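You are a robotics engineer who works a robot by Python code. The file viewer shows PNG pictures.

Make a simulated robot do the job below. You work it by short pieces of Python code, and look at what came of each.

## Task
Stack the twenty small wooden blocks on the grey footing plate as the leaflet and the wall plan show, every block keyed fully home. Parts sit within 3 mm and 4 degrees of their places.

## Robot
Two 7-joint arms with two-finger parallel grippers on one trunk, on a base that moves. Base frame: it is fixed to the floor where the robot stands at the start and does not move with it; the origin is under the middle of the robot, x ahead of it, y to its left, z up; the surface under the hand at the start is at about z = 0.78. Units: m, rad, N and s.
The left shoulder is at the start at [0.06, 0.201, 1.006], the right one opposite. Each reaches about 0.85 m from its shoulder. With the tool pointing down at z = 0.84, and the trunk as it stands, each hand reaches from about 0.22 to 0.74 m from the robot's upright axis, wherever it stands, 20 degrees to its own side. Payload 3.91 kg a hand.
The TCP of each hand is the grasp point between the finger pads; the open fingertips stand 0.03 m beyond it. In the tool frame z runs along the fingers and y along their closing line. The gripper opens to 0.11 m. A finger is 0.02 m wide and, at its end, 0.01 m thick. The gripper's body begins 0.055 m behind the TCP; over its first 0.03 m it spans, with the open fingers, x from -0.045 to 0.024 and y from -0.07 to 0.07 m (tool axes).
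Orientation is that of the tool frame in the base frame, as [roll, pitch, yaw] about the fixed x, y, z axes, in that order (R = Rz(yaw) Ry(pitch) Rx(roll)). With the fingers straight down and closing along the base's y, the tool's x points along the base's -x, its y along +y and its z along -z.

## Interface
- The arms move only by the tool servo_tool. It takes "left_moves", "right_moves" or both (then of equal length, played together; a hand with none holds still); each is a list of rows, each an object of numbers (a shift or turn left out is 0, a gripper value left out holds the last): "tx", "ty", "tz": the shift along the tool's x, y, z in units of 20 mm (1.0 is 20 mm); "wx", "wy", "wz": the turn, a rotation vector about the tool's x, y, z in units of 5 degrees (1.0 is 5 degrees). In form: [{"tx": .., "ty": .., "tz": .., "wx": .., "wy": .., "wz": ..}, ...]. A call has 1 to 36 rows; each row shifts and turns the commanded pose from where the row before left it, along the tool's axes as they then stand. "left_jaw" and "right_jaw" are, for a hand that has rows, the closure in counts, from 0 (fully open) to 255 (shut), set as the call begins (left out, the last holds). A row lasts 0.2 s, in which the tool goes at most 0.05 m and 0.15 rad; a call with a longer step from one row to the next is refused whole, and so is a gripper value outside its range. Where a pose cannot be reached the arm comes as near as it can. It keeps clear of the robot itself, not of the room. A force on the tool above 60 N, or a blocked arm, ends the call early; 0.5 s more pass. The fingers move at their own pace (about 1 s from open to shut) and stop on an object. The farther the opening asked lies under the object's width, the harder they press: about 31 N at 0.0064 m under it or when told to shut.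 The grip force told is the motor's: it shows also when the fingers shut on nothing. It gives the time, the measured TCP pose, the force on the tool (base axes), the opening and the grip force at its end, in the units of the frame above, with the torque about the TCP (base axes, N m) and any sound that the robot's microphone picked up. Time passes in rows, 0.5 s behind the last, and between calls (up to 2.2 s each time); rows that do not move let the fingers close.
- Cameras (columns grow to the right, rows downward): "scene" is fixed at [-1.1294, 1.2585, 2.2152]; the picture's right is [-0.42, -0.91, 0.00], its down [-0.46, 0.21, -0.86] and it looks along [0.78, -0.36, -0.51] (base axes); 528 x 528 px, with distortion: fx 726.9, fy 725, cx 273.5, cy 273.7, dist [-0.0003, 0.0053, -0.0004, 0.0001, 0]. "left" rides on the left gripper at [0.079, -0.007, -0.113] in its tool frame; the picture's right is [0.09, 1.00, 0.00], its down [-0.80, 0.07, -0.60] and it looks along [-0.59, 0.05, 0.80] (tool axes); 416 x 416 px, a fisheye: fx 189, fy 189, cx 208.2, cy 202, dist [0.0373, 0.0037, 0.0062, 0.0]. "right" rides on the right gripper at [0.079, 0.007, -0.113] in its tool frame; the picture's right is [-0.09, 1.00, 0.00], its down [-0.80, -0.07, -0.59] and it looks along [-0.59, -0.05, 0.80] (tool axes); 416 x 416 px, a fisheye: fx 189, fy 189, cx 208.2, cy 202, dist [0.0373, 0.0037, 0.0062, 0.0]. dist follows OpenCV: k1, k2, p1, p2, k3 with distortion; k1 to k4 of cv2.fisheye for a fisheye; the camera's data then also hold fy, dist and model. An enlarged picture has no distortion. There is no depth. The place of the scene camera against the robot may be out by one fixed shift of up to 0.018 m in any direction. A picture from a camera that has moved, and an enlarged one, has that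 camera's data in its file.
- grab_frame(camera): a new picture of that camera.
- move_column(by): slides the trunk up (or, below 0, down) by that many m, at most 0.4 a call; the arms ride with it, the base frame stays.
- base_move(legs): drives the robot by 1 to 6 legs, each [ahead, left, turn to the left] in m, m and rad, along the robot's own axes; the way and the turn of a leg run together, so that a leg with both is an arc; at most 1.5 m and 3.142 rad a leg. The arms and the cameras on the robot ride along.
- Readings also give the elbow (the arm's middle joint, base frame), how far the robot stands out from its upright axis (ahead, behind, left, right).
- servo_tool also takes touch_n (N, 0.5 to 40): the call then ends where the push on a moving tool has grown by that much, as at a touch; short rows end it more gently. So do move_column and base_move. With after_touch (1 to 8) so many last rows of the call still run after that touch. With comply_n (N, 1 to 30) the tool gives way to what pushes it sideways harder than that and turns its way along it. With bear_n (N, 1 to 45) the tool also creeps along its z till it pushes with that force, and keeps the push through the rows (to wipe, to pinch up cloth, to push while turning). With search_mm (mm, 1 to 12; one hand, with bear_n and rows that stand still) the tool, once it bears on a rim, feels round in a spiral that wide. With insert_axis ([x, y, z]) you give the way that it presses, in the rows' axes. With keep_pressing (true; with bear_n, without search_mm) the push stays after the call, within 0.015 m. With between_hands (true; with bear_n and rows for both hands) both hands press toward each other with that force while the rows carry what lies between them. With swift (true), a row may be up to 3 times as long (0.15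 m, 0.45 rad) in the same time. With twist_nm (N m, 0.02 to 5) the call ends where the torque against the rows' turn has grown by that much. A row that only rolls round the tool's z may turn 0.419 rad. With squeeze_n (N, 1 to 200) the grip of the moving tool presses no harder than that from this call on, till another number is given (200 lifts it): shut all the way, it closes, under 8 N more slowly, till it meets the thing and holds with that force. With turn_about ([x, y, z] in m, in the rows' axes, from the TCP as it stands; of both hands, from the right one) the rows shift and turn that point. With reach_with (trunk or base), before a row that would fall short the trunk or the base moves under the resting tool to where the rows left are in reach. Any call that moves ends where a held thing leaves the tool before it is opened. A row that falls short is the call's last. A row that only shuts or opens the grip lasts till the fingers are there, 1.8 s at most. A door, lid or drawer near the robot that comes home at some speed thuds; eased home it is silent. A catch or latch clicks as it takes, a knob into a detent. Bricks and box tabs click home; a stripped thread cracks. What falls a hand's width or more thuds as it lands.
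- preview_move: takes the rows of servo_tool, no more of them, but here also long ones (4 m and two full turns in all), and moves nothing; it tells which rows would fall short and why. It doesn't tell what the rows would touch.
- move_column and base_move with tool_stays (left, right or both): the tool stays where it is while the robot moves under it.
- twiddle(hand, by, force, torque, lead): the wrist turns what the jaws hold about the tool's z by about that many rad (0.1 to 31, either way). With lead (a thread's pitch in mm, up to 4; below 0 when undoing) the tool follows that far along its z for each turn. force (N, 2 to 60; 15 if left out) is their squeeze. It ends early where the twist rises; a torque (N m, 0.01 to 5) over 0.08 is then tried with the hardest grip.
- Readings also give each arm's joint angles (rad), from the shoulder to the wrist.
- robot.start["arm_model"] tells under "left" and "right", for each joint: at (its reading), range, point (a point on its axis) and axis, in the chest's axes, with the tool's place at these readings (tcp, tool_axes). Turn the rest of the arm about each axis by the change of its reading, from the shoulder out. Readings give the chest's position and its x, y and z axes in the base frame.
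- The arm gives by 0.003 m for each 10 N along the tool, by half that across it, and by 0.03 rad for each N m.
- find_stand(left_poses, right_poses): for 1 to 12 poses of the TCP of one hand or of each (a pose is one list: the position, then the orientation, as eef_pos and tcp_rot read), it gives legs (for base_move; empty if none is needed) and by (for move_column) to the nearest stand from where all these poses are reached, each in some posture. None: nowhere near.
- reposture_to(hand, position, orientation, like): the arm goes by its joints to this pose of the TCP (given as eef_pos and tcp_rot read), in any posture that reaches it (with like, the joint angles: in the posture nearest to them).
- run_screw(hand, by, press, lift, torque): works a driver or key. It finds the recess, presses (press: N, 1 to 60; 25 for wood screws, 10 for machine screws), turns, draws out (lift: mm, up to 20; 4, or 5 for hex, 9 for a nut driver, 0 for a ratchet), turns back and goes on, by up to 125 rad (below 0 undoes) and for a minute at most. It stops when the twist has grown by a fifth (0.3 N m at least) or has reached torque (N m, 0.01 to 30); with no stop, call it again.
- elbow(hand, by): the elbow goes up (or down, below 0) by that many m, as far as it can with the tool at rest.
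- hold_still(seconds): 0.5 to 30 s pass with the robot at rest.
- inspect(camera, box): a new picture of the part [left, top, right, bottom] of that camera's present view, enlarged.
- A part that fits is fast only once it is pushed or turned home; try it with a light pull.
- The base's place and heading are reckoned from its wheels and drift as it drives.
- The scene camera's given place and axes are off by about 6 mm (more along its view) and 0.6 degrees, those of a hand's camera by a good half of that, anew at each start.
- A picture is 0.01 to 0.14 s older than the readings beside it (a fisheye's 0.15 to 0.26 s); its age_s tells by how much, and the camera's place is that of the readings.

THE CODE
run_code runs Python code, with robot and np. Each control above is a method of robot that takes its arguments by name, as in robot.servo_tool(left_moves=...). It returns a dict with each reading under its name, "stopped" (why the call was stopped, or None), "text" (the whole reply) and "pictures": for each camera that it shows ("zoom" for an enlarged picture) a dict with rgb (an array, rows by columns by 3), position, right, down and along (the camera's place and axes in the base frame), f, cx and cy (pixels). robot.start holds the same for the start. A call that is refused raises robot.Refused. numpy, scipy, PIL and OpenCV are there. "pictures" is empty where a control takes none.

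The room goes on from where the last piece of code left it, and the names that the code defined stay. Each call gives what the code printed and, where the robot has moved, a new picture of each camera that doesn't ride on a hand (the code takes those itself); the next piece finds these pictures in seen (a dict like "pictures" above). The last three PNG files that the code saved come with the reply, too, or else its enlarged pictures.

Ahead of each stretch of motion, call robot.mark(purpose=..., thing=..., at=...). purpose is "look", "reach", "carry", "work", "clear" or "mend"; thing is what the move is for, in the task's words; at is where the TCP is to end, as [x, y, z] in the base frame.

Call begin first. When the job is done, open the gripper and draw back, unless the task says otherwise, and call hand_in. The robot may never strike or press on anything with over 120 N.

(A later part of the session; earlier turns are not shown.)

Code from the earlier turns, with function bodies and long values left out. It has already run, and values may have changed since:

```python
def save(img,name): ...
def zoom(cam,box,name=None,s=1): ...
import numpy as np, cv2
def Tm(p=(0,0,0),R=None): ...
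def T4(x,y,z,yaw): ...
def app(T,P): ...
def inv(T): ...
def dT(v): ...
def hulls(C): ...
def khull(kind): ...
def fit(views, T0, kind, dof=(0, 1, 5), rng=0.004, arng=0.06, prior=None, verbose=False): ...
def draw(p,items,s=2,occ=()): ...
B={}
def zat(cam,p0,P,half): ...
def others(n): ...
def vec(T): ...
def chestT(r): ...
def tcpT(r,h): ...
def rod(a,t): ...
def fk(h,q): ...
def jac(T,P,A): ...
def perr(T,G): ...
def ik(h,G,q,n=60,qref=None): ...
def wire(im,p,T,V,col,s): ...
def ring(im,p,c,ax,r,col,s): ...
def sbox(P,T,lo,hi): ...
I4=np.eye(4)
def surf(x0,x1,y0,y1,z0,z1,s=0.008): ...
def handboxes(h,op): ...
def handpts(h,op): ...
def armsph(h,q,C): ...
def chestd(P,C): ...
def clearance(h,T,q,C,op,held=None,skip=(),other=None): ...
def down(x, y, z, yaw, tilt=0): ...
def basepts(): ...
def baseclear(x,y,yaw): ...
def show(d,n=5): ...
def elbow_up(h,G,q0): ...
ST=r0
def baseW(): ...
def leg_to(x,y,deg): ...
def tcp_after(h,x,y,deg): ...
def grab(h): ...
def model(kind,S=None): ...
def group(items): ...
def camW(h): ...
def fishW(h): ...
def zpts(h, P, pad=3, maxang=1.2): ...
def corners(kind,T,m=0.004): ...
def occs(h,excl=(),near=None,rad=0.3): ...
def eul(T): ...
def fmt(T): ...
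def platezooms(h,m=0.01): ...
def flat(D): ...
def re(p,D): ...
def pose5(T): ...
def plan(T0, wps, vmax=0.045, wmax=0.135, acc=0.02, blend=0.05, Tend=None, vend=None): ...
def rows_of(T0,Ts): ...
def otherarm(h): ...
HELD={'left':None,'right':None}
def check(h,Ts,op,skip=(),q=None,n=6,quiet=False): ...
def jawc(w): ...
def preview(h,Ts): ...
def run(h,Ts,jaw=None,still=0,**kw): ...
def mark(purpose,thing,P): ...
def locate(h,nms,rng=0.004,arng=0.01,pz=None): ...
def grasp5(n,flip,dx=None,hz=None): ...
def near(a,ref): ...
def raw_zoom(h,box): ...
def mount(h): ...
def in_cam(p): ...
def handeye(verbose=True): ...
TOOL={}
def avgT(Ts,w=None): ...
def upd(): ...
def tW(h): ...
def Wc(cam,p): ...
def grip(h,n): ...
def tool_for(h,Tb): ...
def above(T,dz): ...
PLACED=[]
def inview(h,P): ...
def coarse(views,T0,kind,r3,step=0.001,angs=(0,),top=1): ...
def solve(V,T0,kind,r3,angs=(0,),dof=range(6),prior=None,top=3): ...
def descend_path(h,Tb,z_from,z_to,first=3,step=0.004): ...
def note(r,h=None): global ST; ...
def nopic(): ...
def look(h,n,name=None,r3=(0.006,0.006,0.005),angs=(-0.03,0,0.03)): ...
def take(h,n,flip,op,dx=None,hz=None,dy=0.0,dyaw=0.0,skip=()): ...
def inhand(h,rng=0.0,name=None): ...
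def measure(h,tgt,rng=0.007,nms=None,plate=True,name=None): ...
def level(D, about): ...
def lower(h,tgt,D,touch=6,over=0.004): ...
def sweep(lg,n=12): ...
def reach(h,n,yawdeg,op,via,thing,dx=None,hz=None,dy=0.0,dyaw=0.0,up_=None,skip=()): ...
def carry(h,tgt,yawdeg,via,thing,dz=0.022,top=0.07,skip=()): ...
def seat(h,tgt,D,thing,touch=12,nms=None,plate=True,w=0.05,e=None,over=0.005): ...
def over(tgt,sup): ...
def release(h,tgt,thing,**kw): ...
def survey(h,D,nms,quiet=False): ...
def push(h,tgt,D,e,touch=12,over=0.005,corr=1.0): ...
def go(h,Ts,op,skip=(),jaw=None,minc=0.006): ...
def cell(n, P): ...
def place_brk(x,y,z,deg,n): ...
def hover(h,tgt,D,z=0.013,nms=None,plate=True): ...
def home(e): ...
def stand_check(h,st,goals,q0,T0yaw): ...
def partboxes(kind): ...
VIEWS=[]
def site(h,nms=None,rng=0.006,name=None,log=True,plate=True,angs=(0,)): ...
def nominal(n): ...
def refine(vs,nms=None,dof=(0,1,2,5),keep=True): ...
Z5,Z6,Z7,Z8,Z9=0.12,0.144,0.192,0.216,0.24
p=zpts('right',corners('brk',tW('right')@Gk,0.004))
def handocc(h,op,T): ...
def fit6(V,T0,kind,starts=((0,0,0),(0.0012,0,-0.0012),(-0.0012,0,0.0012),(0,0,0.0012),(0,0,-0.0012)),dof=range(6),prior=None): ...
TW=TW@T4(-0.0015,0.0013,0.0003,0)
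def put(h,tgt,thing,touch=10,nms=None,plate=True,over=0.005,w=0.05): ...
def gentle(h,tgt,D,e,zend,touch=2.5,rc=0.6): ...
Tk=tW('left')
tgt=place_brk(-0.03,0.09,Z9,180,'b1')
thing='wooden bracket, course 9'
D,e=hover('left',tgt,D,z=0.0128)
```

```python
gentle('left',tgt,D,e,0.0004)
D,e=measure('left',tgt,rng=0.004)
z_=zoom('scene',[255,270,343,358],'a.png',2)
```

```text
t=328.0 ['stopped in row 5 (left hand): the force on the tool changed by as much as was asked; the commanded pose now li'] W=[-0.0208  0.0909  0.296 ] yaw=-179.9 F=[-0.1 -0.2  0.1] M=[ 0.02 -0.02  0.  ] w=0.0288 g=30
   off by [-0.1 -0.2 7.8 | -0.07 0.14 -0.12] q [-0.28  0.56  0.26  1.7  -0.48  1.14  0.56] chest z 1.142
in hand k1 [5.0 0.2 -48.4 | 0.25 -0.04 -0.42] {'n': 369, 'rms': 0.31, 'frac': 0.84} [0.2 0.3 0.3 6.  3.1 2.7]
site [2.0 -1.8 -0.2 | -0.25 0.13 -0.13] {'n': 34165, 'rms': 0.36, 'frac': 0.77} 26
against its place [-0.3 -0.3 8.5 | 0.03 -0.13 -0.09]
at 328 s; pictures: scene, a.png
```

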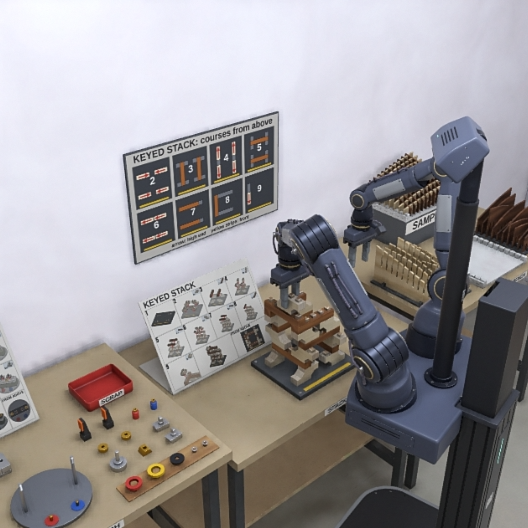

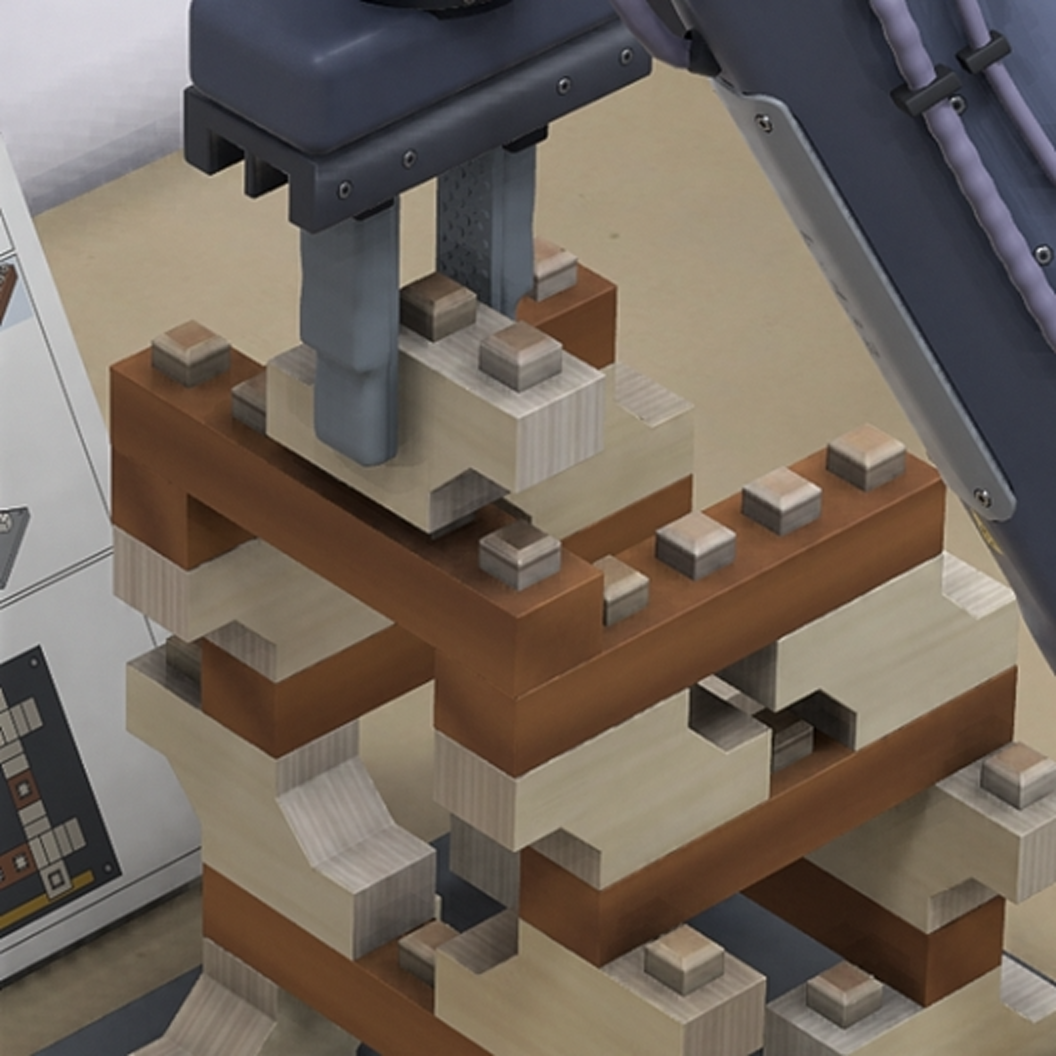

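```python
gentle('left',tgt@Tm((0.0001,0.0001,0)),D,e,0.0004)
D,e=measure('left',tgt,rng=0.004)
z_=zoom('scene',[255,270,343,358],'a.png',2)
```

```text
t=329.2 ['stopped in row 4 (left hand): the force on the tool changed by as much as was asked; the commanded pose now li'] W=[-0.0212  0.0908  0.2952] yaw=-179.4 F=[-0.4 -0.3 -1.5] M=[-0.02  0.03 -0.01] w=0.0288 g=31
   off by [-0.0 0.2 7.3 | -0.13 -0.48 0.43] q [-0.29  0.55  0.26  1.7  -0.49  1.13  0.58] chest z 1.142
in hand k1 [4.9 0.2 -48.5 | 0.23 -0.01 -0.44] {'n': 366, 'rms': 0.3, 'frac': 0.84} [0.2 0.3 0.2 6.  3.  2.7]
site [1.7 -2.3 0.2 | -0.37 0.24 -0.11] {'n': 32527, 'rms': 0.37, 'frac': 0.76} 24
against its place [-0.2 0.1 7.4 | 0.01 0.57 0.39]
at 329 s; pictures: scene, a.png
```

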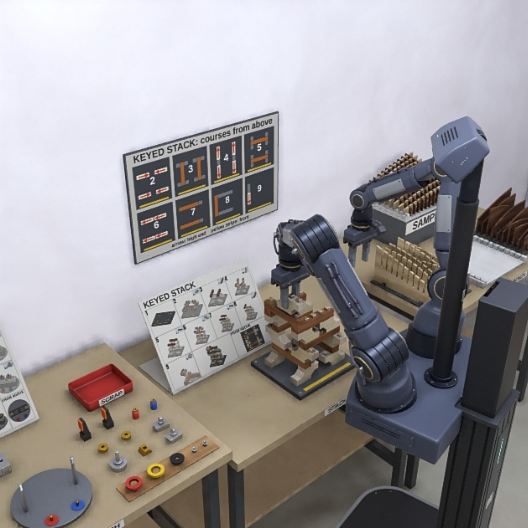

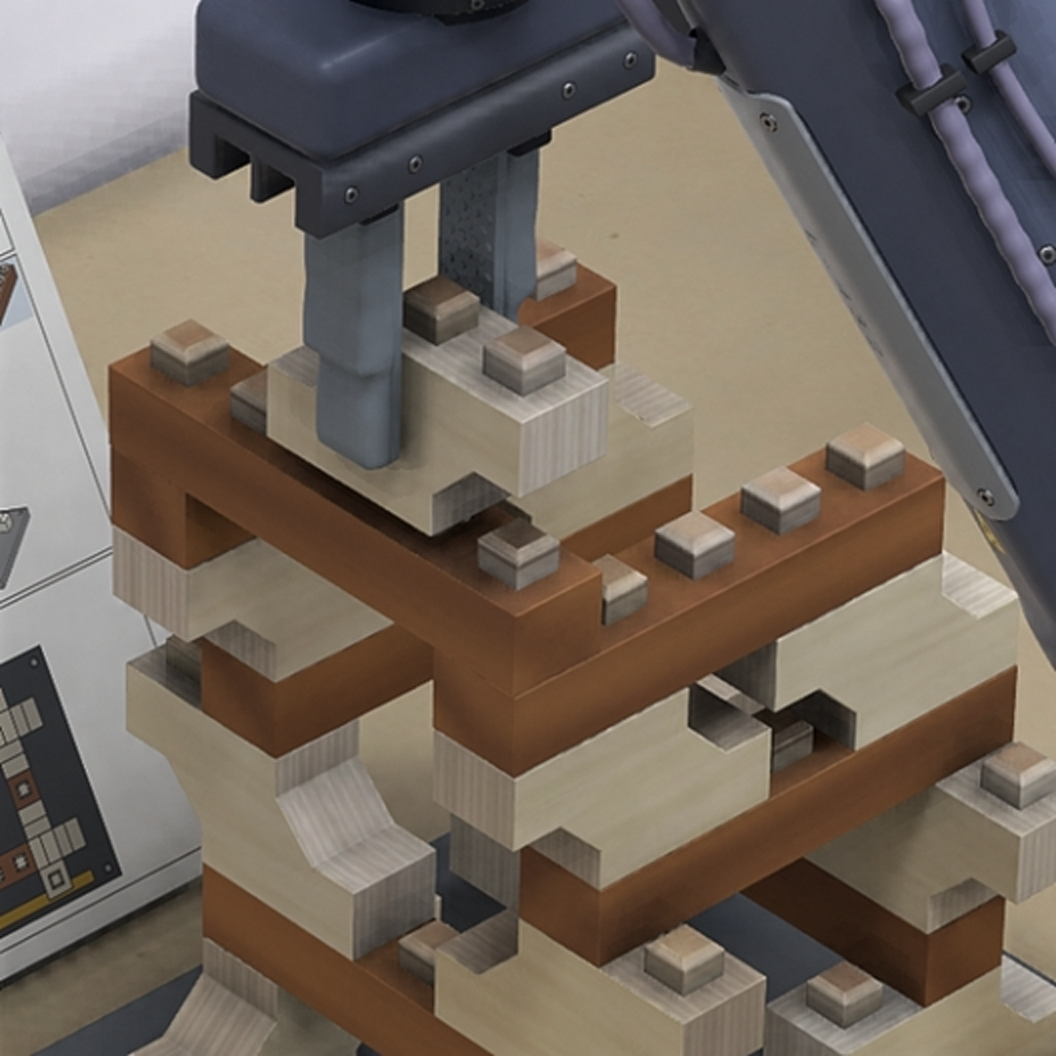

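```python
def scene_views(boxes,nms,extra=()):
    ps=[Wc('scene',zoom('scene',b)) for b in boxes]
    C=inv(TW)@chestT(ST); oc=list(extra)
    for h in('left',):
        oc+=handocc(h,ST[h+'_grip_width'],tW(h))
        a=armsph(h,np.array(ST[h+'_joint angles']),C)
        sp=np.array([(x,y,z) for x in(-1,0,1) for y in(-1,0,1) for z in(-1,0,1) if x or y or z],float); sp/=np.linalg.norm(sp,axis=1,keepdims=True)
        oc+=[(I4,hulls([np.vstack([P[0]+sp*(np.max(r)+0.004),P[-1]+sp*(np.max(r)+0.004)]) for P,r in a.values()]))]
    g=group([(B[n]['kind'],B[n]['T']) for n in nms])
    Ds,info=solve([(p,oc) for p in ps],np.eye(4),g,(0.003,0.003,0.0),dof=(0,1,2,5),top=1); print('scene',fmt(Ds),info)
    return dict(pz=[re(p,Ds) for p in ps],occ=[(inv(Ds)@T,H) for T,H in oc],placed=[n for n in nms if n!='plate'])
Tk1=inv(D)@B['k1']['T']
SV=scene_views([[255,275,343,363],[250,315,338,403]],['plate']+PLACED,extra=[(Tk1,khull('brk'))])
vl=VIEWS[-1]
def V_for(n,vs):
    V=[]
    for v in vs:
        oc=v['occ']+[(B[m]['T'],khull(B[m]['kind'])) for m in PLACED if m!=n]; V+=[(p,oc) for p in v['pz']]
    return V
Tb1,info=fit(V_for('b1',[vl,SV]),B['b1']['T'],'beam',dof=range(6),rng=0); print('b1',fmt(Tb1),info)
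Tb1s,info=fit(V_for('b1',[SV]),B['b1']['T'],'beam',dof=(0,1,5),rng=0); print('b1 scene',fmt(Tb1s),info)
ph=re(zpts('left',corners('brk',B['k1']['T'],0.004)),D); ho=[(inv(D)@T,H) for T,H in handocc('left',0.0293,tW('left'))]
Vk=[(ph,ho),(SV['pz'][0],SV['occ'][1:]+[(B['b1']['T'],khull('beam'))])]
Tk,info=fit(Vk,Tk1,'brk',dof=range(6),rng=0); print('k1 hand',fmt(Tk1),'both',fmt(Tk),info)
Tks,info=fit(Vk[1:],Tk1,'brk',dof=(0,1,5),rng=0); print('k1 scene',fmt(Tks),info)
rel=T4(-0.03,0,0.0238,np.pi)
print('k1 on b1: both',fmt(inv(Tb1@rel)@Tk),'hand',fmt(inv(Tb1@rel)@Tk1),'scene',fmt(inv(Tb1s@rel)@Tks))
save(draw(SV['pz'][0],[('beam',Tb1),('brk',Tk)],2.5,occ=SV['occ'][1:]),'a.png')
```

```text
scene [-2.6 3.1 3.9 | 0.00 0.00 -0.07] {'n': 9024, 'rms': 0.47, 'frac': 0.69, 'sd': array([0.0004, 0.0004, 0.0004, 0.0004])}
b1 [1.0 91.3 215.9 | 0.13 -0.15 -0.07] {'n': 1457, 'rms': 0.4, 'frac': 0.73, 'sd': array([0.0001, 0.0001, 0.0001, 0.0052, 0.0016, 0.0008])}
b1 scene [1.2 91.2 215.8 | 0.00 0.00 -0.10] {'n': 779, 'rms': 0.46, 'frac': 0.76, 'sd': array([0.0001, 0.0001, 0.0024])}
k1 hand [-28.8 91.0 247.0 | 0.01 0.57 -179.70] both [-28.8 91.2 247.1 | -0.12 0.46 -179.62] {'n': 763, 'rms': 0.4, 'frac': 0.76, 'sd': array([0.0001, 0.0002, 0.0001, 0.0042, 0.0024, 0.0026])}
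k1 scene [-28.0 91.2 247.0 | 0.01 0.57 -179.78] {'n': 403, 'rms': 0.29, 'frac': 0.9, 'sd': array([0.0001, 0.0001, 0.0056])}
k1 on b1: both [-0.2 0.0 7.4 | 0.01 0.31 0.45] hand [-0.3 0.2 7.3 | 0.14 0.42 0.37] scene [-0.8 0.1 7.4 | 0.01 0.57 0.32]
at 329 s; pictures: a.png
```

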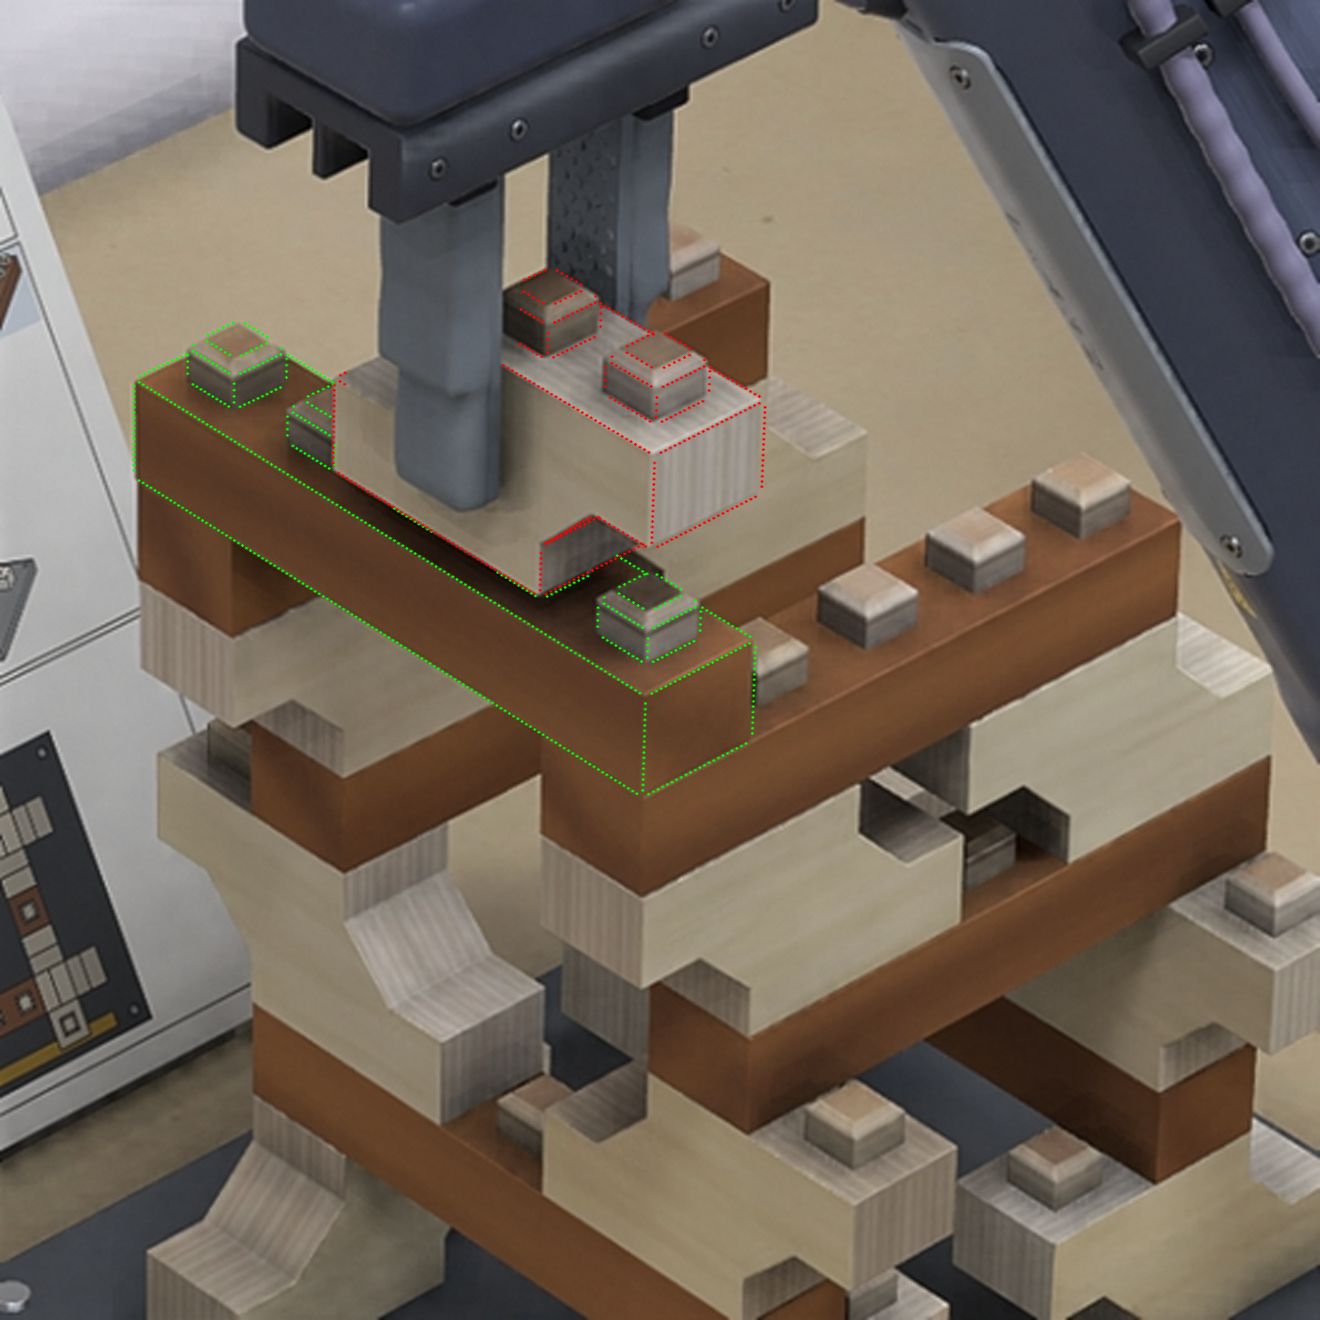

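```python
import inspect as _i
print(fmt(tgt), thing, HELD.keys() if hasattr(HELD,'keys') else HELD)
print(fmt(tW('left')))
```

```text
[-29.0 91.1 239.5 | 0.00 0.00 179.91] wooden bracket, course 9 dict_keys(['left', 'right'])
[-21.2 90.8 295.2 | -179.86 0.34 -179.37]
at 329 s; pictures: none, as the robot has not moved
```

```python
D,e=measure('left',tgt,rng=0.004,name='s.png')
zoom('scene',[250,260,370,380],'a.png',2)
print(ST['left_force'] if 'left_force' in ST else [k for k in ST.keys()])
```

```text
in hand k1 [4.9 0.2 -48.5 | 0.22 -0.02 -0.43] {'n': 368, 'rms': 0.29, 'frac': 0.85} [0.2 0.3 0.2 5.9 3.  2.7]
site [1.7 -2.3 0.2 | -0.37 0.24 -0.11] {'n': 33223, 'rms': 0.37, 'frac': 0.76} 25
against its place [-0.2 0.1 7.4 | -0.01 0.56 0.40]
['stopped', 'text', 't', 'left_eef_pos', 'left_tcp_rot', 'left_wrist_force', 'left_moment', 'left_grip_width', 'left_gripper_force', 'left_joint angles', 'left_elbow', 'right_eef_pos', 'right_tcp_rot', 'right_wrist_force', 'right_moment', 'right_grip_width', 'right_gripper_force', 'right_joint angles', 'right_elbow', "left joints allow a turn about the tool's z of", 'trunk travel left (down, up)', 'robot x, y, heading', 'stands out', 'chest position', 'chest axes', 'stopped in row 4 (left hand)', 'pictures']
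at 329 s; pictures: s.png, a.png
```

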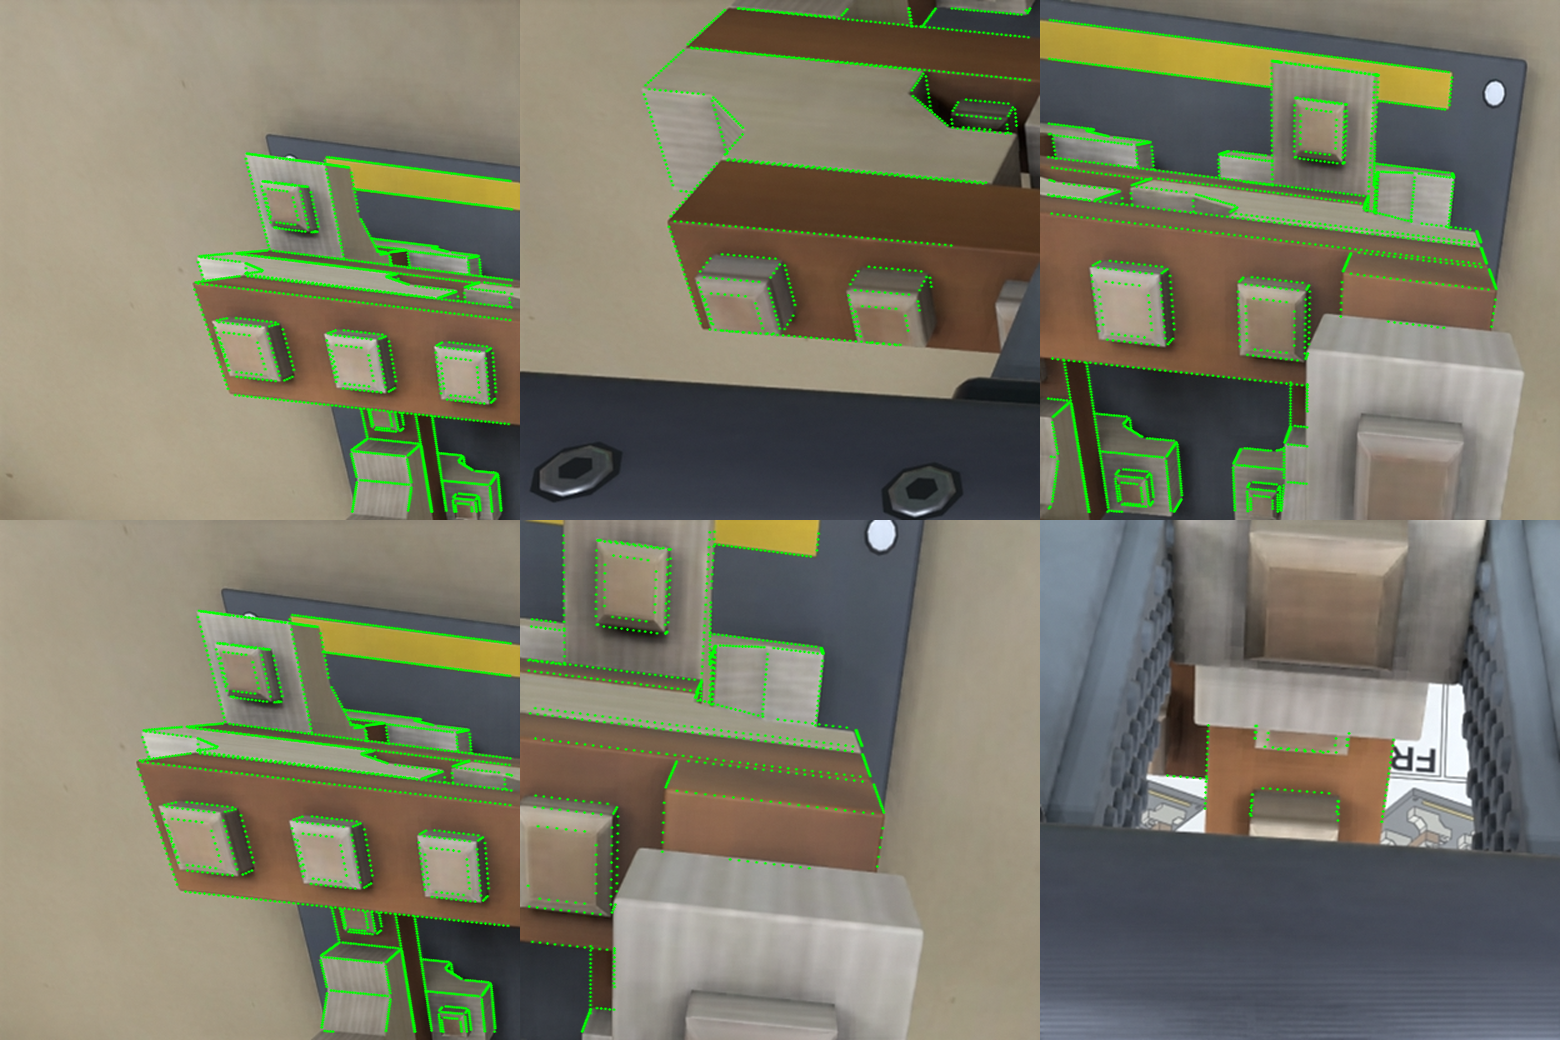

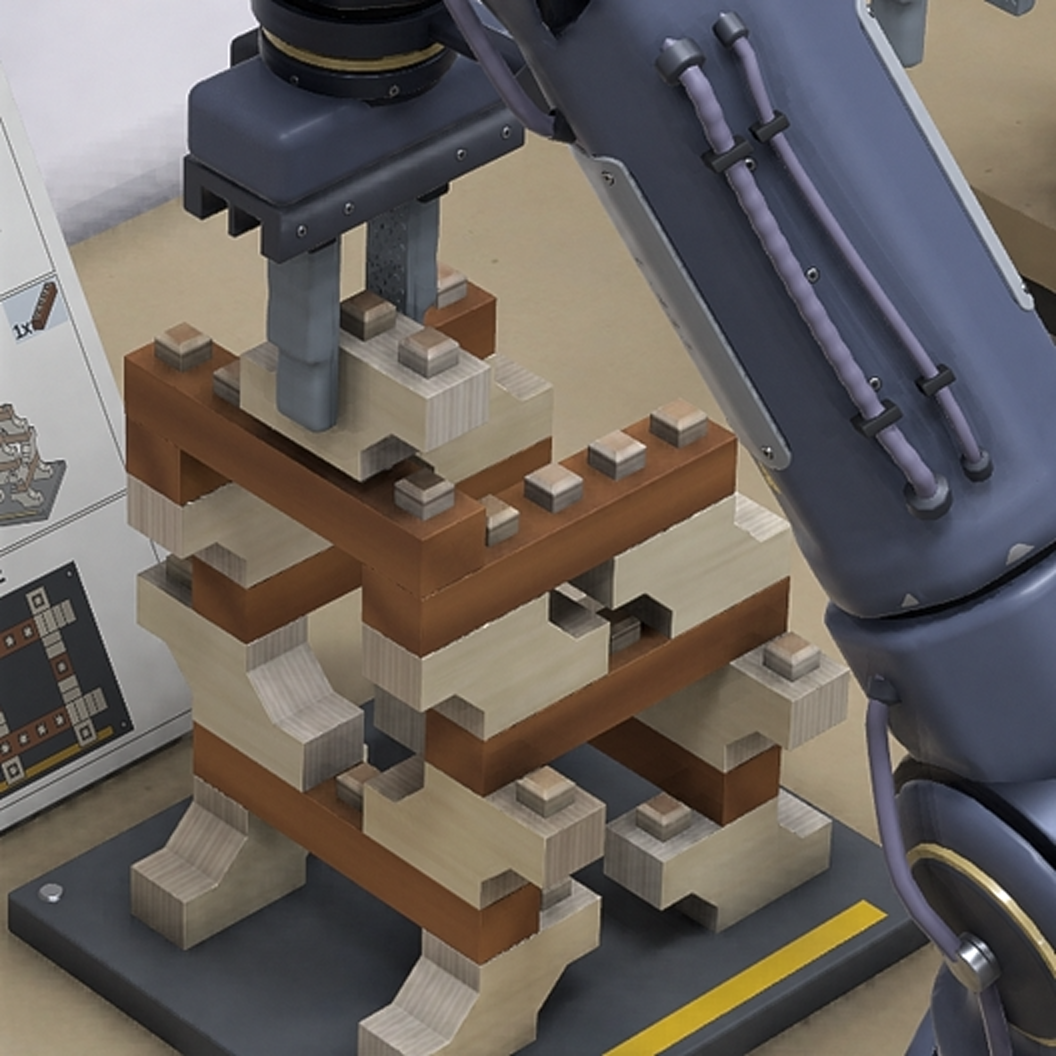

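```python
print(ST['left_wrist_force'])
mark('carry',thing,tool_for('left',D@tgt)[:3,3])
r=gentle('left',tgt@Tm((0.0004,0,0)),D,e,0.0004,touch=3.5,rc=1)
note(r,'left')
D,e=measure('left',tgt,rng=0.005)
zoom('scene',[250,260,370,380],'a.png',2)
```

```text
[-0.3, -0.4, -1.5]
t=330.9 [] W=[-0.021   0.0911  0.2894] yaw=-179.9 F=[-0.3 -0.1 -1.3] M=[-0.03 -0.02  0.  ] w=0.0288 g=31
   off by [0.4 0.3 1.3 | 0.04 0.17 -0.10] q [-0.28  0.56  0.26  1.7  -0.49  1.13  0.57] chest z 1.142
t=330.9 [] W=[-0.021   0.0911  0.2894] yaw=-179.9 F=[-0.3 -0.1 -1.3] M=[-0.03 -0.02  0.  ] w=0.0288 g=31
in hand k1 [5.0 0.2 -48.4 | 0.26 -0.02 -0.41] {'n': 368, 'rms': 0.32, 'frac': 0.85} [0.2 0.3 0.2 6.1 3.  2.8]
site [2.3 -1.8 0.5 | -0.32 0.13 -0.09] {'n': 33247, 'rms': 0.36, 'frac': 0.77} 26
against its place [0.3 -0.0 1.4 | 0.05 -0.29 -0.09]
at 331 s; pictures: scene, a.png
```

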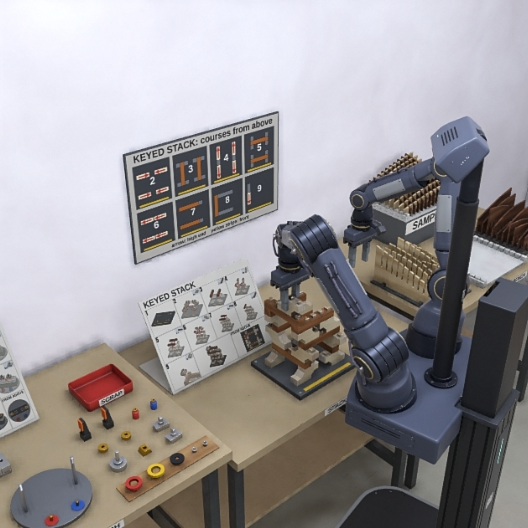

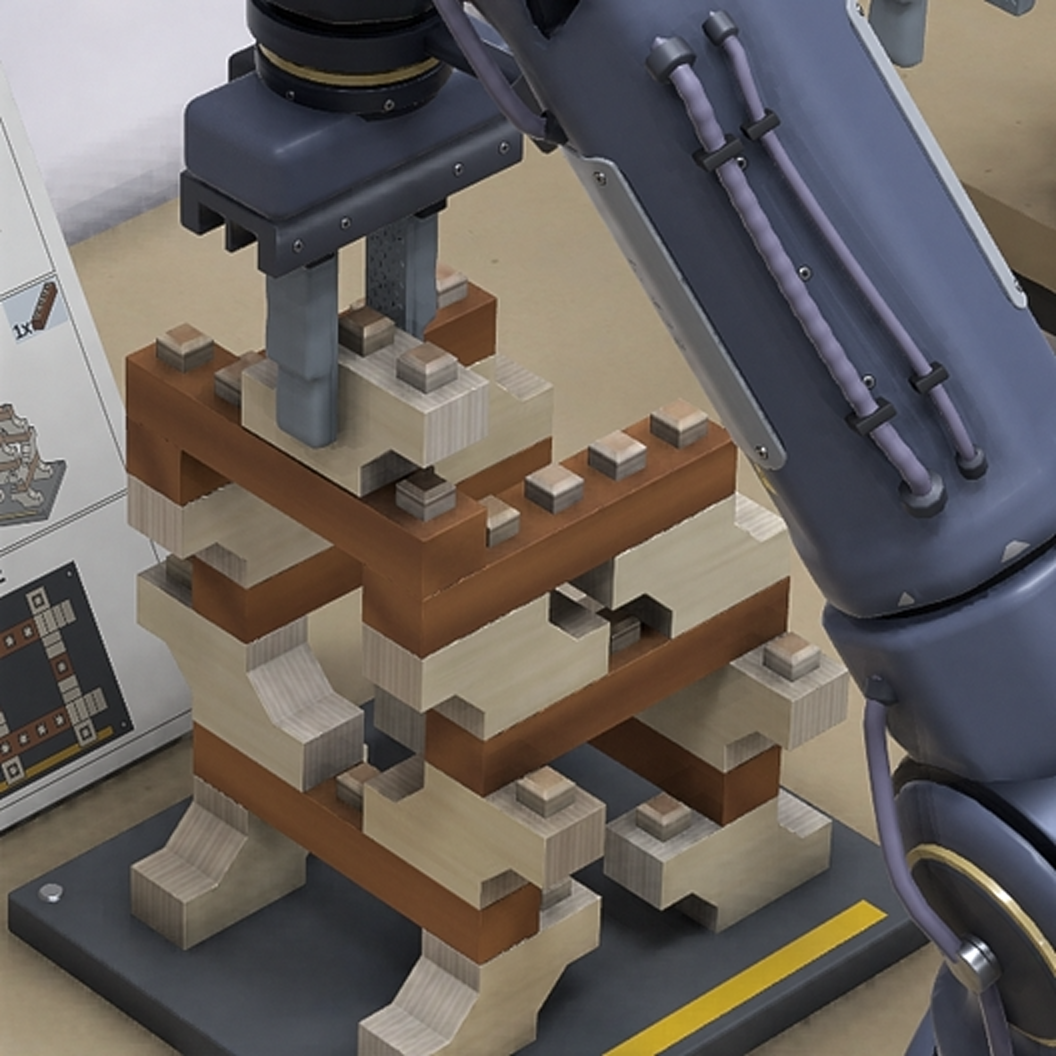

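```python
T0=tW('left')
Ts=[Tm((0,0,-0.0012))@T0]
r=run('left',Ts,still=2,touch_n=2.5)
note(r,'left')
D,e=measure('left',tgt,rng=0.004)
```

```text
t=331.6 [] W=[-0.021   0.0904  0.2876] yaw=-179.9 F=[0.6 0.5 0.7] M=[-0.02 -0.03  0.02] w=0.0288 g=31
   off by [0.0 -0.7 -0.5 | 0.14 -0.10 -0.02] q [-0.28  0.56  0.25  1.71 -0.49  1.12  0.57] chest z 1.142
t=331.6 [] W=[-0.021   0.0904  0.2876] yaw=-179.9 F=[0.6 0.5 0.7] M=[-0.02 -0.03  0.02] w=0.0288 g=31
in hand k1 [5.0 0.2 -48.5 | 0.25 -0.04 -0.40] {'n': 369, 'rms': 0.33, 'frac': 0.86} [0.2 0.3 0.2 6.  3.2 2.7]
site [2.4 -1.5 -0.4 | -0.21 0.14 -0.13] {'n': 33296, 'rms': 0.34, 'frac': 0.78} 26
against its place [0.5 0.4 0.3 | 0.02 -0.19 -0.06]
at 332 s; pictures: scene, 2190_zoom.png, 2191_zoom.png, 2192_zoom.png
```

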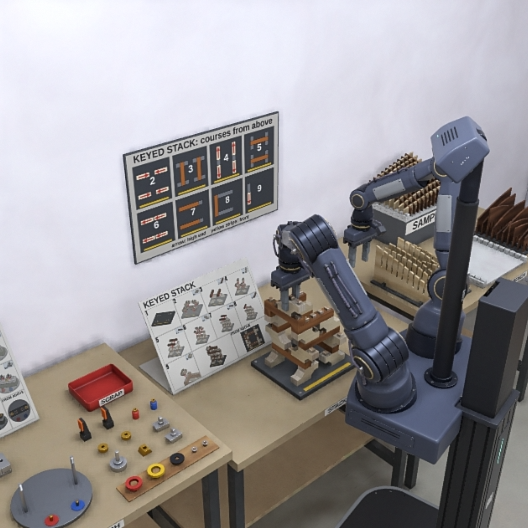

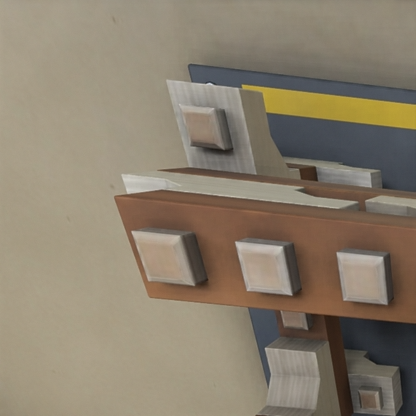

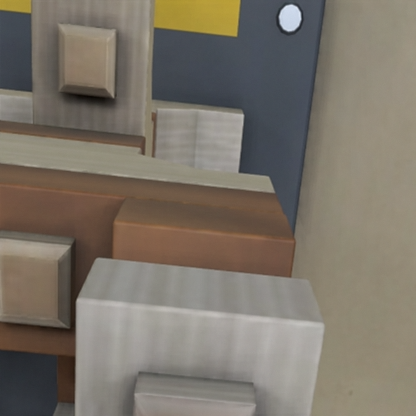

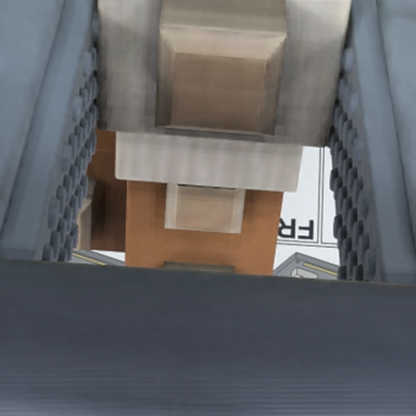

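```python
e=release('left',tgt,thing,name='s.png')
zoom('scene',[250,260,370,380],'a.png',2)
```

```text
t=332.6 [] W=[-0.0207  0.0907  0.2871] yaw=-179.8 F=[-0.4 -0.4  0.6] M=[-0.03  0.02  0.01] w=0.0502 g=0
site [2.0 -2.0 -0.1 | -0.27 0.22 -0.08] {'n': 31151, 'rms': 0.35, 'frac': 0.77} 26
SEATED k1 [0.3 0.4 -0.0 | 0.21 0.22 -0.08] {'n': 409, 'rms': 0.32, 'frac': 0.83}
at 333 s; pictures: scene, s.png, a.png
```

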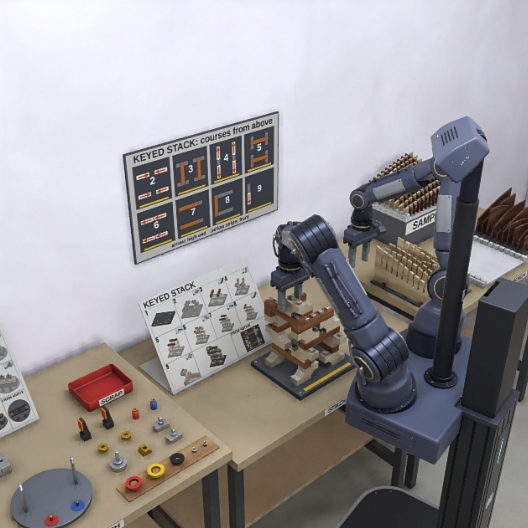

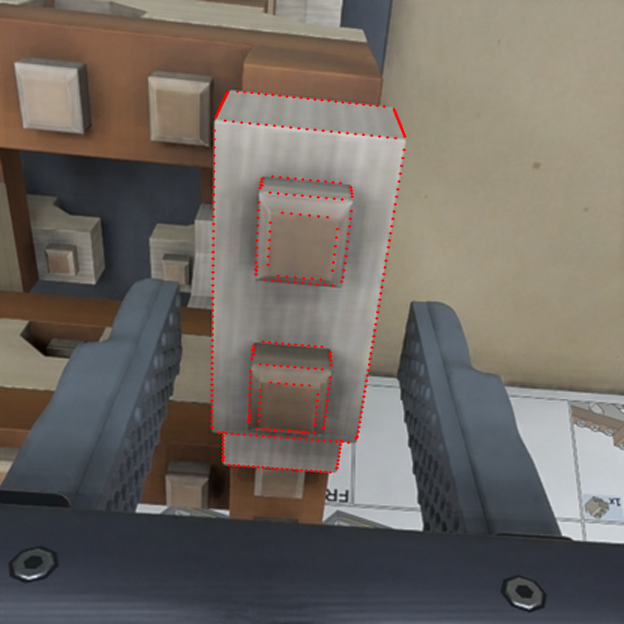

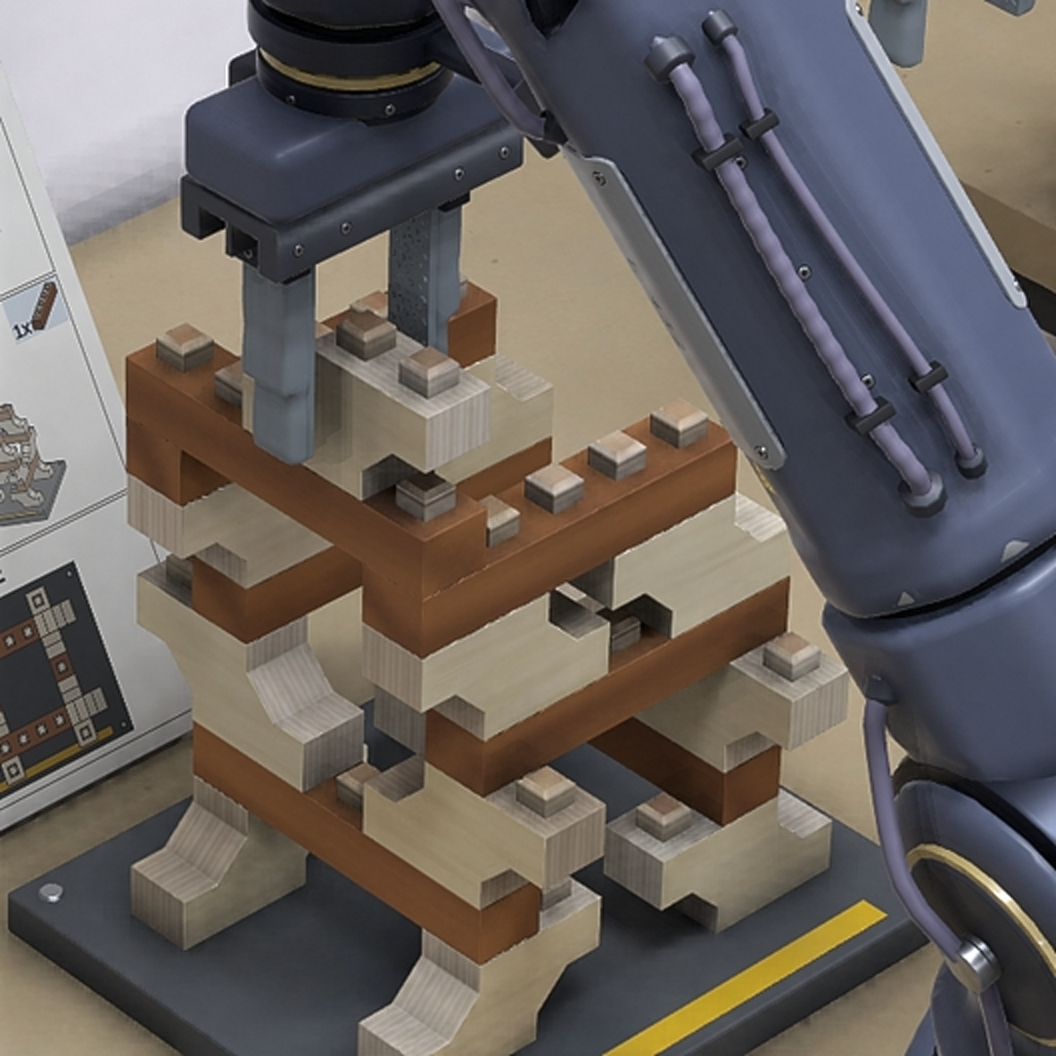

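```python
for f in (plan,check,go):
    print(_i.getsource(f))
p=pose5(tW('left')); print(p)
Ts=plan(tW('left'),[(p[0],p[1],0.385,p[3],0),(-0.12,0.27,0.385,p[3],0)])
print(len(Ts)); print([np.round(T[:3,3],3).tolist() for T in Ts])
```

```text
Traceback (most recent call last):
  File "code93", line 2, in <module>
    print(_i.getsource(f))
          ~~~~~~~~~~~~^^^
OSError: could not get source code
at 333 s; pictures: none, as the robot has not moved
```

```python
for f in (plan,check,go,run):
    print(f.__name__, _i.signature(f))
p=pose5(tW('left')); print(p)
Ts=plan(tW('left'),[(p[0],p[1],0.385,p[3],0),(-0.12,0.27,0.385,p[3],0)])
print(len(Ts)); print([np.round(T[:3,3],3).tolist() for T in Ts])
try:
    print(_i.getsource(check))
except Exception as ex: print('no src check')
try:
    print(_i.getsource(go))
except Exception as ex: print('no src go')
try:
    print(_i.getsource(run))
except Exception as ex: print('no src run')
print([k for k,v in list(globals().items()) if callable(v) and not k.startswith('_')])
```

```text
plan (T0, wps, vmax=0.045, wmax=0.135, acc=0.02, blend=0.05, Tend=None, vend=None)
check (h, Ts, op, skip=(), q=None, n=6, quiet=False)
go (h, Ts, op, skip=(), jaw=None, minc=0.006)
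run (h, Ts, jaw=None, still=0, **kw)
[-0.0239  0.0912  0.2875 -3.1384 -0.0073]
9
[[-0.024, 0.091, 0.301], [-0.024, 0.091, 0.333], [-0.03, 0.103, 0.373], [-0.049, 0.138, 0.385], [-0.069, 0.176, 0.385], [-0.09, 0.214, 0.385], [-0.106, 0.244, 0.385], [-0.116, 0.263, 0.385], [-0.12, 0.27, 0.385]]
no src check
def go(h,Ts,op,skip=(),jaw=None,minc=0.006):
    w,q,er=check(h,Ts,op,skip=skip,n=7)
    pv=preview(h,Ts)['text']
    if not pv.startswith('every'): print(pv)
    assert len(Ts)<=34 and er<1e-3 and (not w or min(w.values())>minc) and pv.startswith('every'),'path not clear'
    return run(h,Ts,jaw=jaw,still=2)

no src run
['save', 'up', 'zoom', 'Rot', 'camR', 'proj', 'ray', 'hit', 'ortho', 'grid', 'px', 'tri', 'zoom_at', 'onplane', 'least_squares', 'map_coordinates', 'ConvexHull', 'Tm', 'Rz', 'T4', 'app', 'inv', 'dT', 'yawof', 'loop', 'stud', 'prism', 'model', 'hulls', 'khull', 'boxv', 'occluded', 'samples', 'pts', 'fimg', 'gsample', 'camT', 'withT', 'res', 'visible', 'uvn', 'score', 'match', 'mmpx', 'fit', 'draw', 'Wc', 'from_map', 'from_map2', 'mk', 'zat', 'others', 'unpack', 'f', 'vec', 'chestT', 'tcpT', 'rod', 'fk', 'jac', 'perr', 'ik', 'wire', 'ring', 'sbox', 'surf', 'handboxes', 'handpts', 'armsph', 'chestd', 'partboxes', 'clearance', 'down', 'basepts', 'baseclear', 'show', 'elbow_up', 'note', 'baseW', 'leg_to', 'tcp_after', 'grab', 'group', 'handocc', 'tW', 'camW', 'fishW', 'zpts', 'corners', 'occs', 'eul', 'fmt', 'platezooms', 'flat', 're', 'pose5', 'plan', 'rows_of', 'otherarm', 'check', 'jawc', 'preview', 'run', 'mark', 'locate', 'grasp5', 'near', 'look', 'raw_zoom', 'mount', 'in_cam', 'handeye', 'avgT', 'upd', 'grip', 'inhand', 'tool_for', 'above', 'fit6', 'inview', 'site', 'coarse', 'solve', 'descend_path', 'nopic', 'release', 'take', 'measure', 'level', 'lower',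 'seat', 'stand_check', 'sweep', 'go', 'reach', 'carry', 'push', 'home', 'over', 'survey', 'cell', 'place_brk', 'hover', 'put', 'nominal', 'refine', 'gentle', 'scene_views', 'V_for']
at 333 s; pictures: none, as the robot has not moved
```

```python
cam=inv(TW)[:3,:3]@np.array([-1.1294,1.2585,2.2152])+inv(TW)[:3,3]; print(cam)
sc=seen['scene']
def pj(Pw):
    Pb=app(TW,np.atleast_2d(Pw))-np.array(sc['position']); 
    x=Pb@np.array(sc['right']); y=Pb@np.array(sc['down']); z=Pb@np.array(sc['along'])
    return np.c_[sc['cx']+sc['f']*x/z, sc['cy']+sc['f']*y/z]
print(pj(np.array([[0,0,0],[0,0,0.3],[-0.03,0.09,0.3]])))
for end in [(-0.12,0.27,0.385),(-0.04,0.13,0.43),(-0.05,0.25,0.44),(-0.03,0.2,0.42),(-0.08,0.1,0.45)]:
    Ts=plan(tW('left'),[(p[0],p[1],0.385,p[3],0),end+(p[3],0)])
    w,q,er=check('left',Ts,0.05,n=7)
    print(end,pj(np.array(end)-[0,0,0.03]).round(0),len(Ts),er,preview('left',Ts)['text'][:100])
```

```text
[-1.2843  1.3276  1.4178]
[[310.0014 364.2012]
 [312.5769 283.3952]
 [297.7703 298.3707]]
check rows=9 ikerr=0.0000 lim=0.64 q=[ 0.04  0.06  0.16  1.81 -0.37  1.34  0.01] :: tip-/k1 10, tip-/b1 27, tip-/b2 49
(-0.12, 0.27, 0.385) [[272. 319.]] 9 1.4528207242443435e-05 every row is in reach
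check rows=6 ikerr=0.0000 lim=0.50 q=[-0.27  0.35  0.3   1.5  -0.39  1.51  0.42] :: tip-/k1 10, tip-/b1 27, tip-/b2 49
(-0.04, 0.13, 0.43) [[290. 274.]] 6 1.466174604669754e-05 every row is in reach
check rows=9 ikerr=0.0000 lim=0.47 q=[-0.05  0.24  0.22  1.46 -0.39  1.54  0.09] :: tip-/k1 10, tip-/b1 26, tip-/b2 47
(-0.05, 0.25, 0.44) [[260. 288.]] 9 1.0427362847258577e-05 every row is in reach
check rows=7 ikerr=0.0000 lim=0.52 q=[-0.14  0.33  0.25  1.48 -0.4   1.49  0.24] :: tip-/k1 10, tip-/b1 27, tip-/b2 49
(-0.03, 0.2, 0.42) [[269. 285.]] 7 1.4530006391004623e-05 every row is in reach
check rows=7 ikerr=0.0000 lim=0.46 q=[-0.35  0.27  0.33  1.56 -0.36  1.55  0.52] :: tip-/k1 10, tip-/b1 26, tip-/b2 48
(-0.08, 0.1, 0.45) [[309. 270.]] 7 1.0685848378291318e-05 every row is in reach
at 333 s; pictures: scene
```

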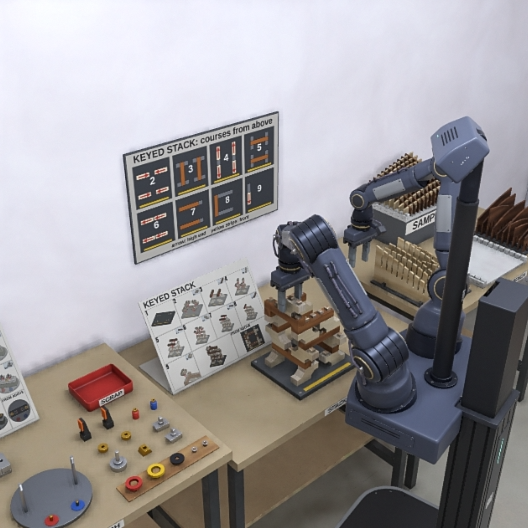

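```python
end=(-0.05,0.17,0.45)
Ts=plan(tW('left'),[(p[0],p[1],0.39,p[3],0),end+(p[3],0)])
w,q,er=check('left',Ts,0.09,n=7)
assert min(w.values())>0.008
mark('clear',thing,np.array(end))
r=go('left',Ts,0.05,jaw=jawc(0.09))
note(r,'left')
zoom('scene',[245,270,375,400],'a.png',2)
g=grab('left')
```

```text
check rows=7 ikerr=0.0000 lim=0.44 q=[-0.21  0.28  0.28  1.48 -0.38  1.56  0.31] :: tip-/k1 30, tip-/b1 43, tip-/b2 49
check rows=7 ikerr=0.0000 lim=0.44 q=[-0.21  0.28  0.28  1.48 -0.38  1.56  0.31] :: tip-/k1 10, tip-/b1 27, tip-/b2 49
t=334.5 [] W=[-0.0471  0.1706  0.4497] yaw=-179.9 F=[-0.2  0.4  0.2] M=[ 0.02 -0.01  0.03] w=0.0900 g=0
   off by [2.9 0.6 -0.3 | 0.14 0.01 -0.11] q [-0.23  0.28  0.26  1.47 -0.38  1.57  0.31] chest z 1.142
t=334.5 [] W=[-0.0471  0.1706  0.4497] yaw=-179.9 F=[-0.2  0.4  0.2] M=[ 0.02 -0.01  0.03] w=0.0900 g=0
at 335 s; pictures: scene, a.png
```

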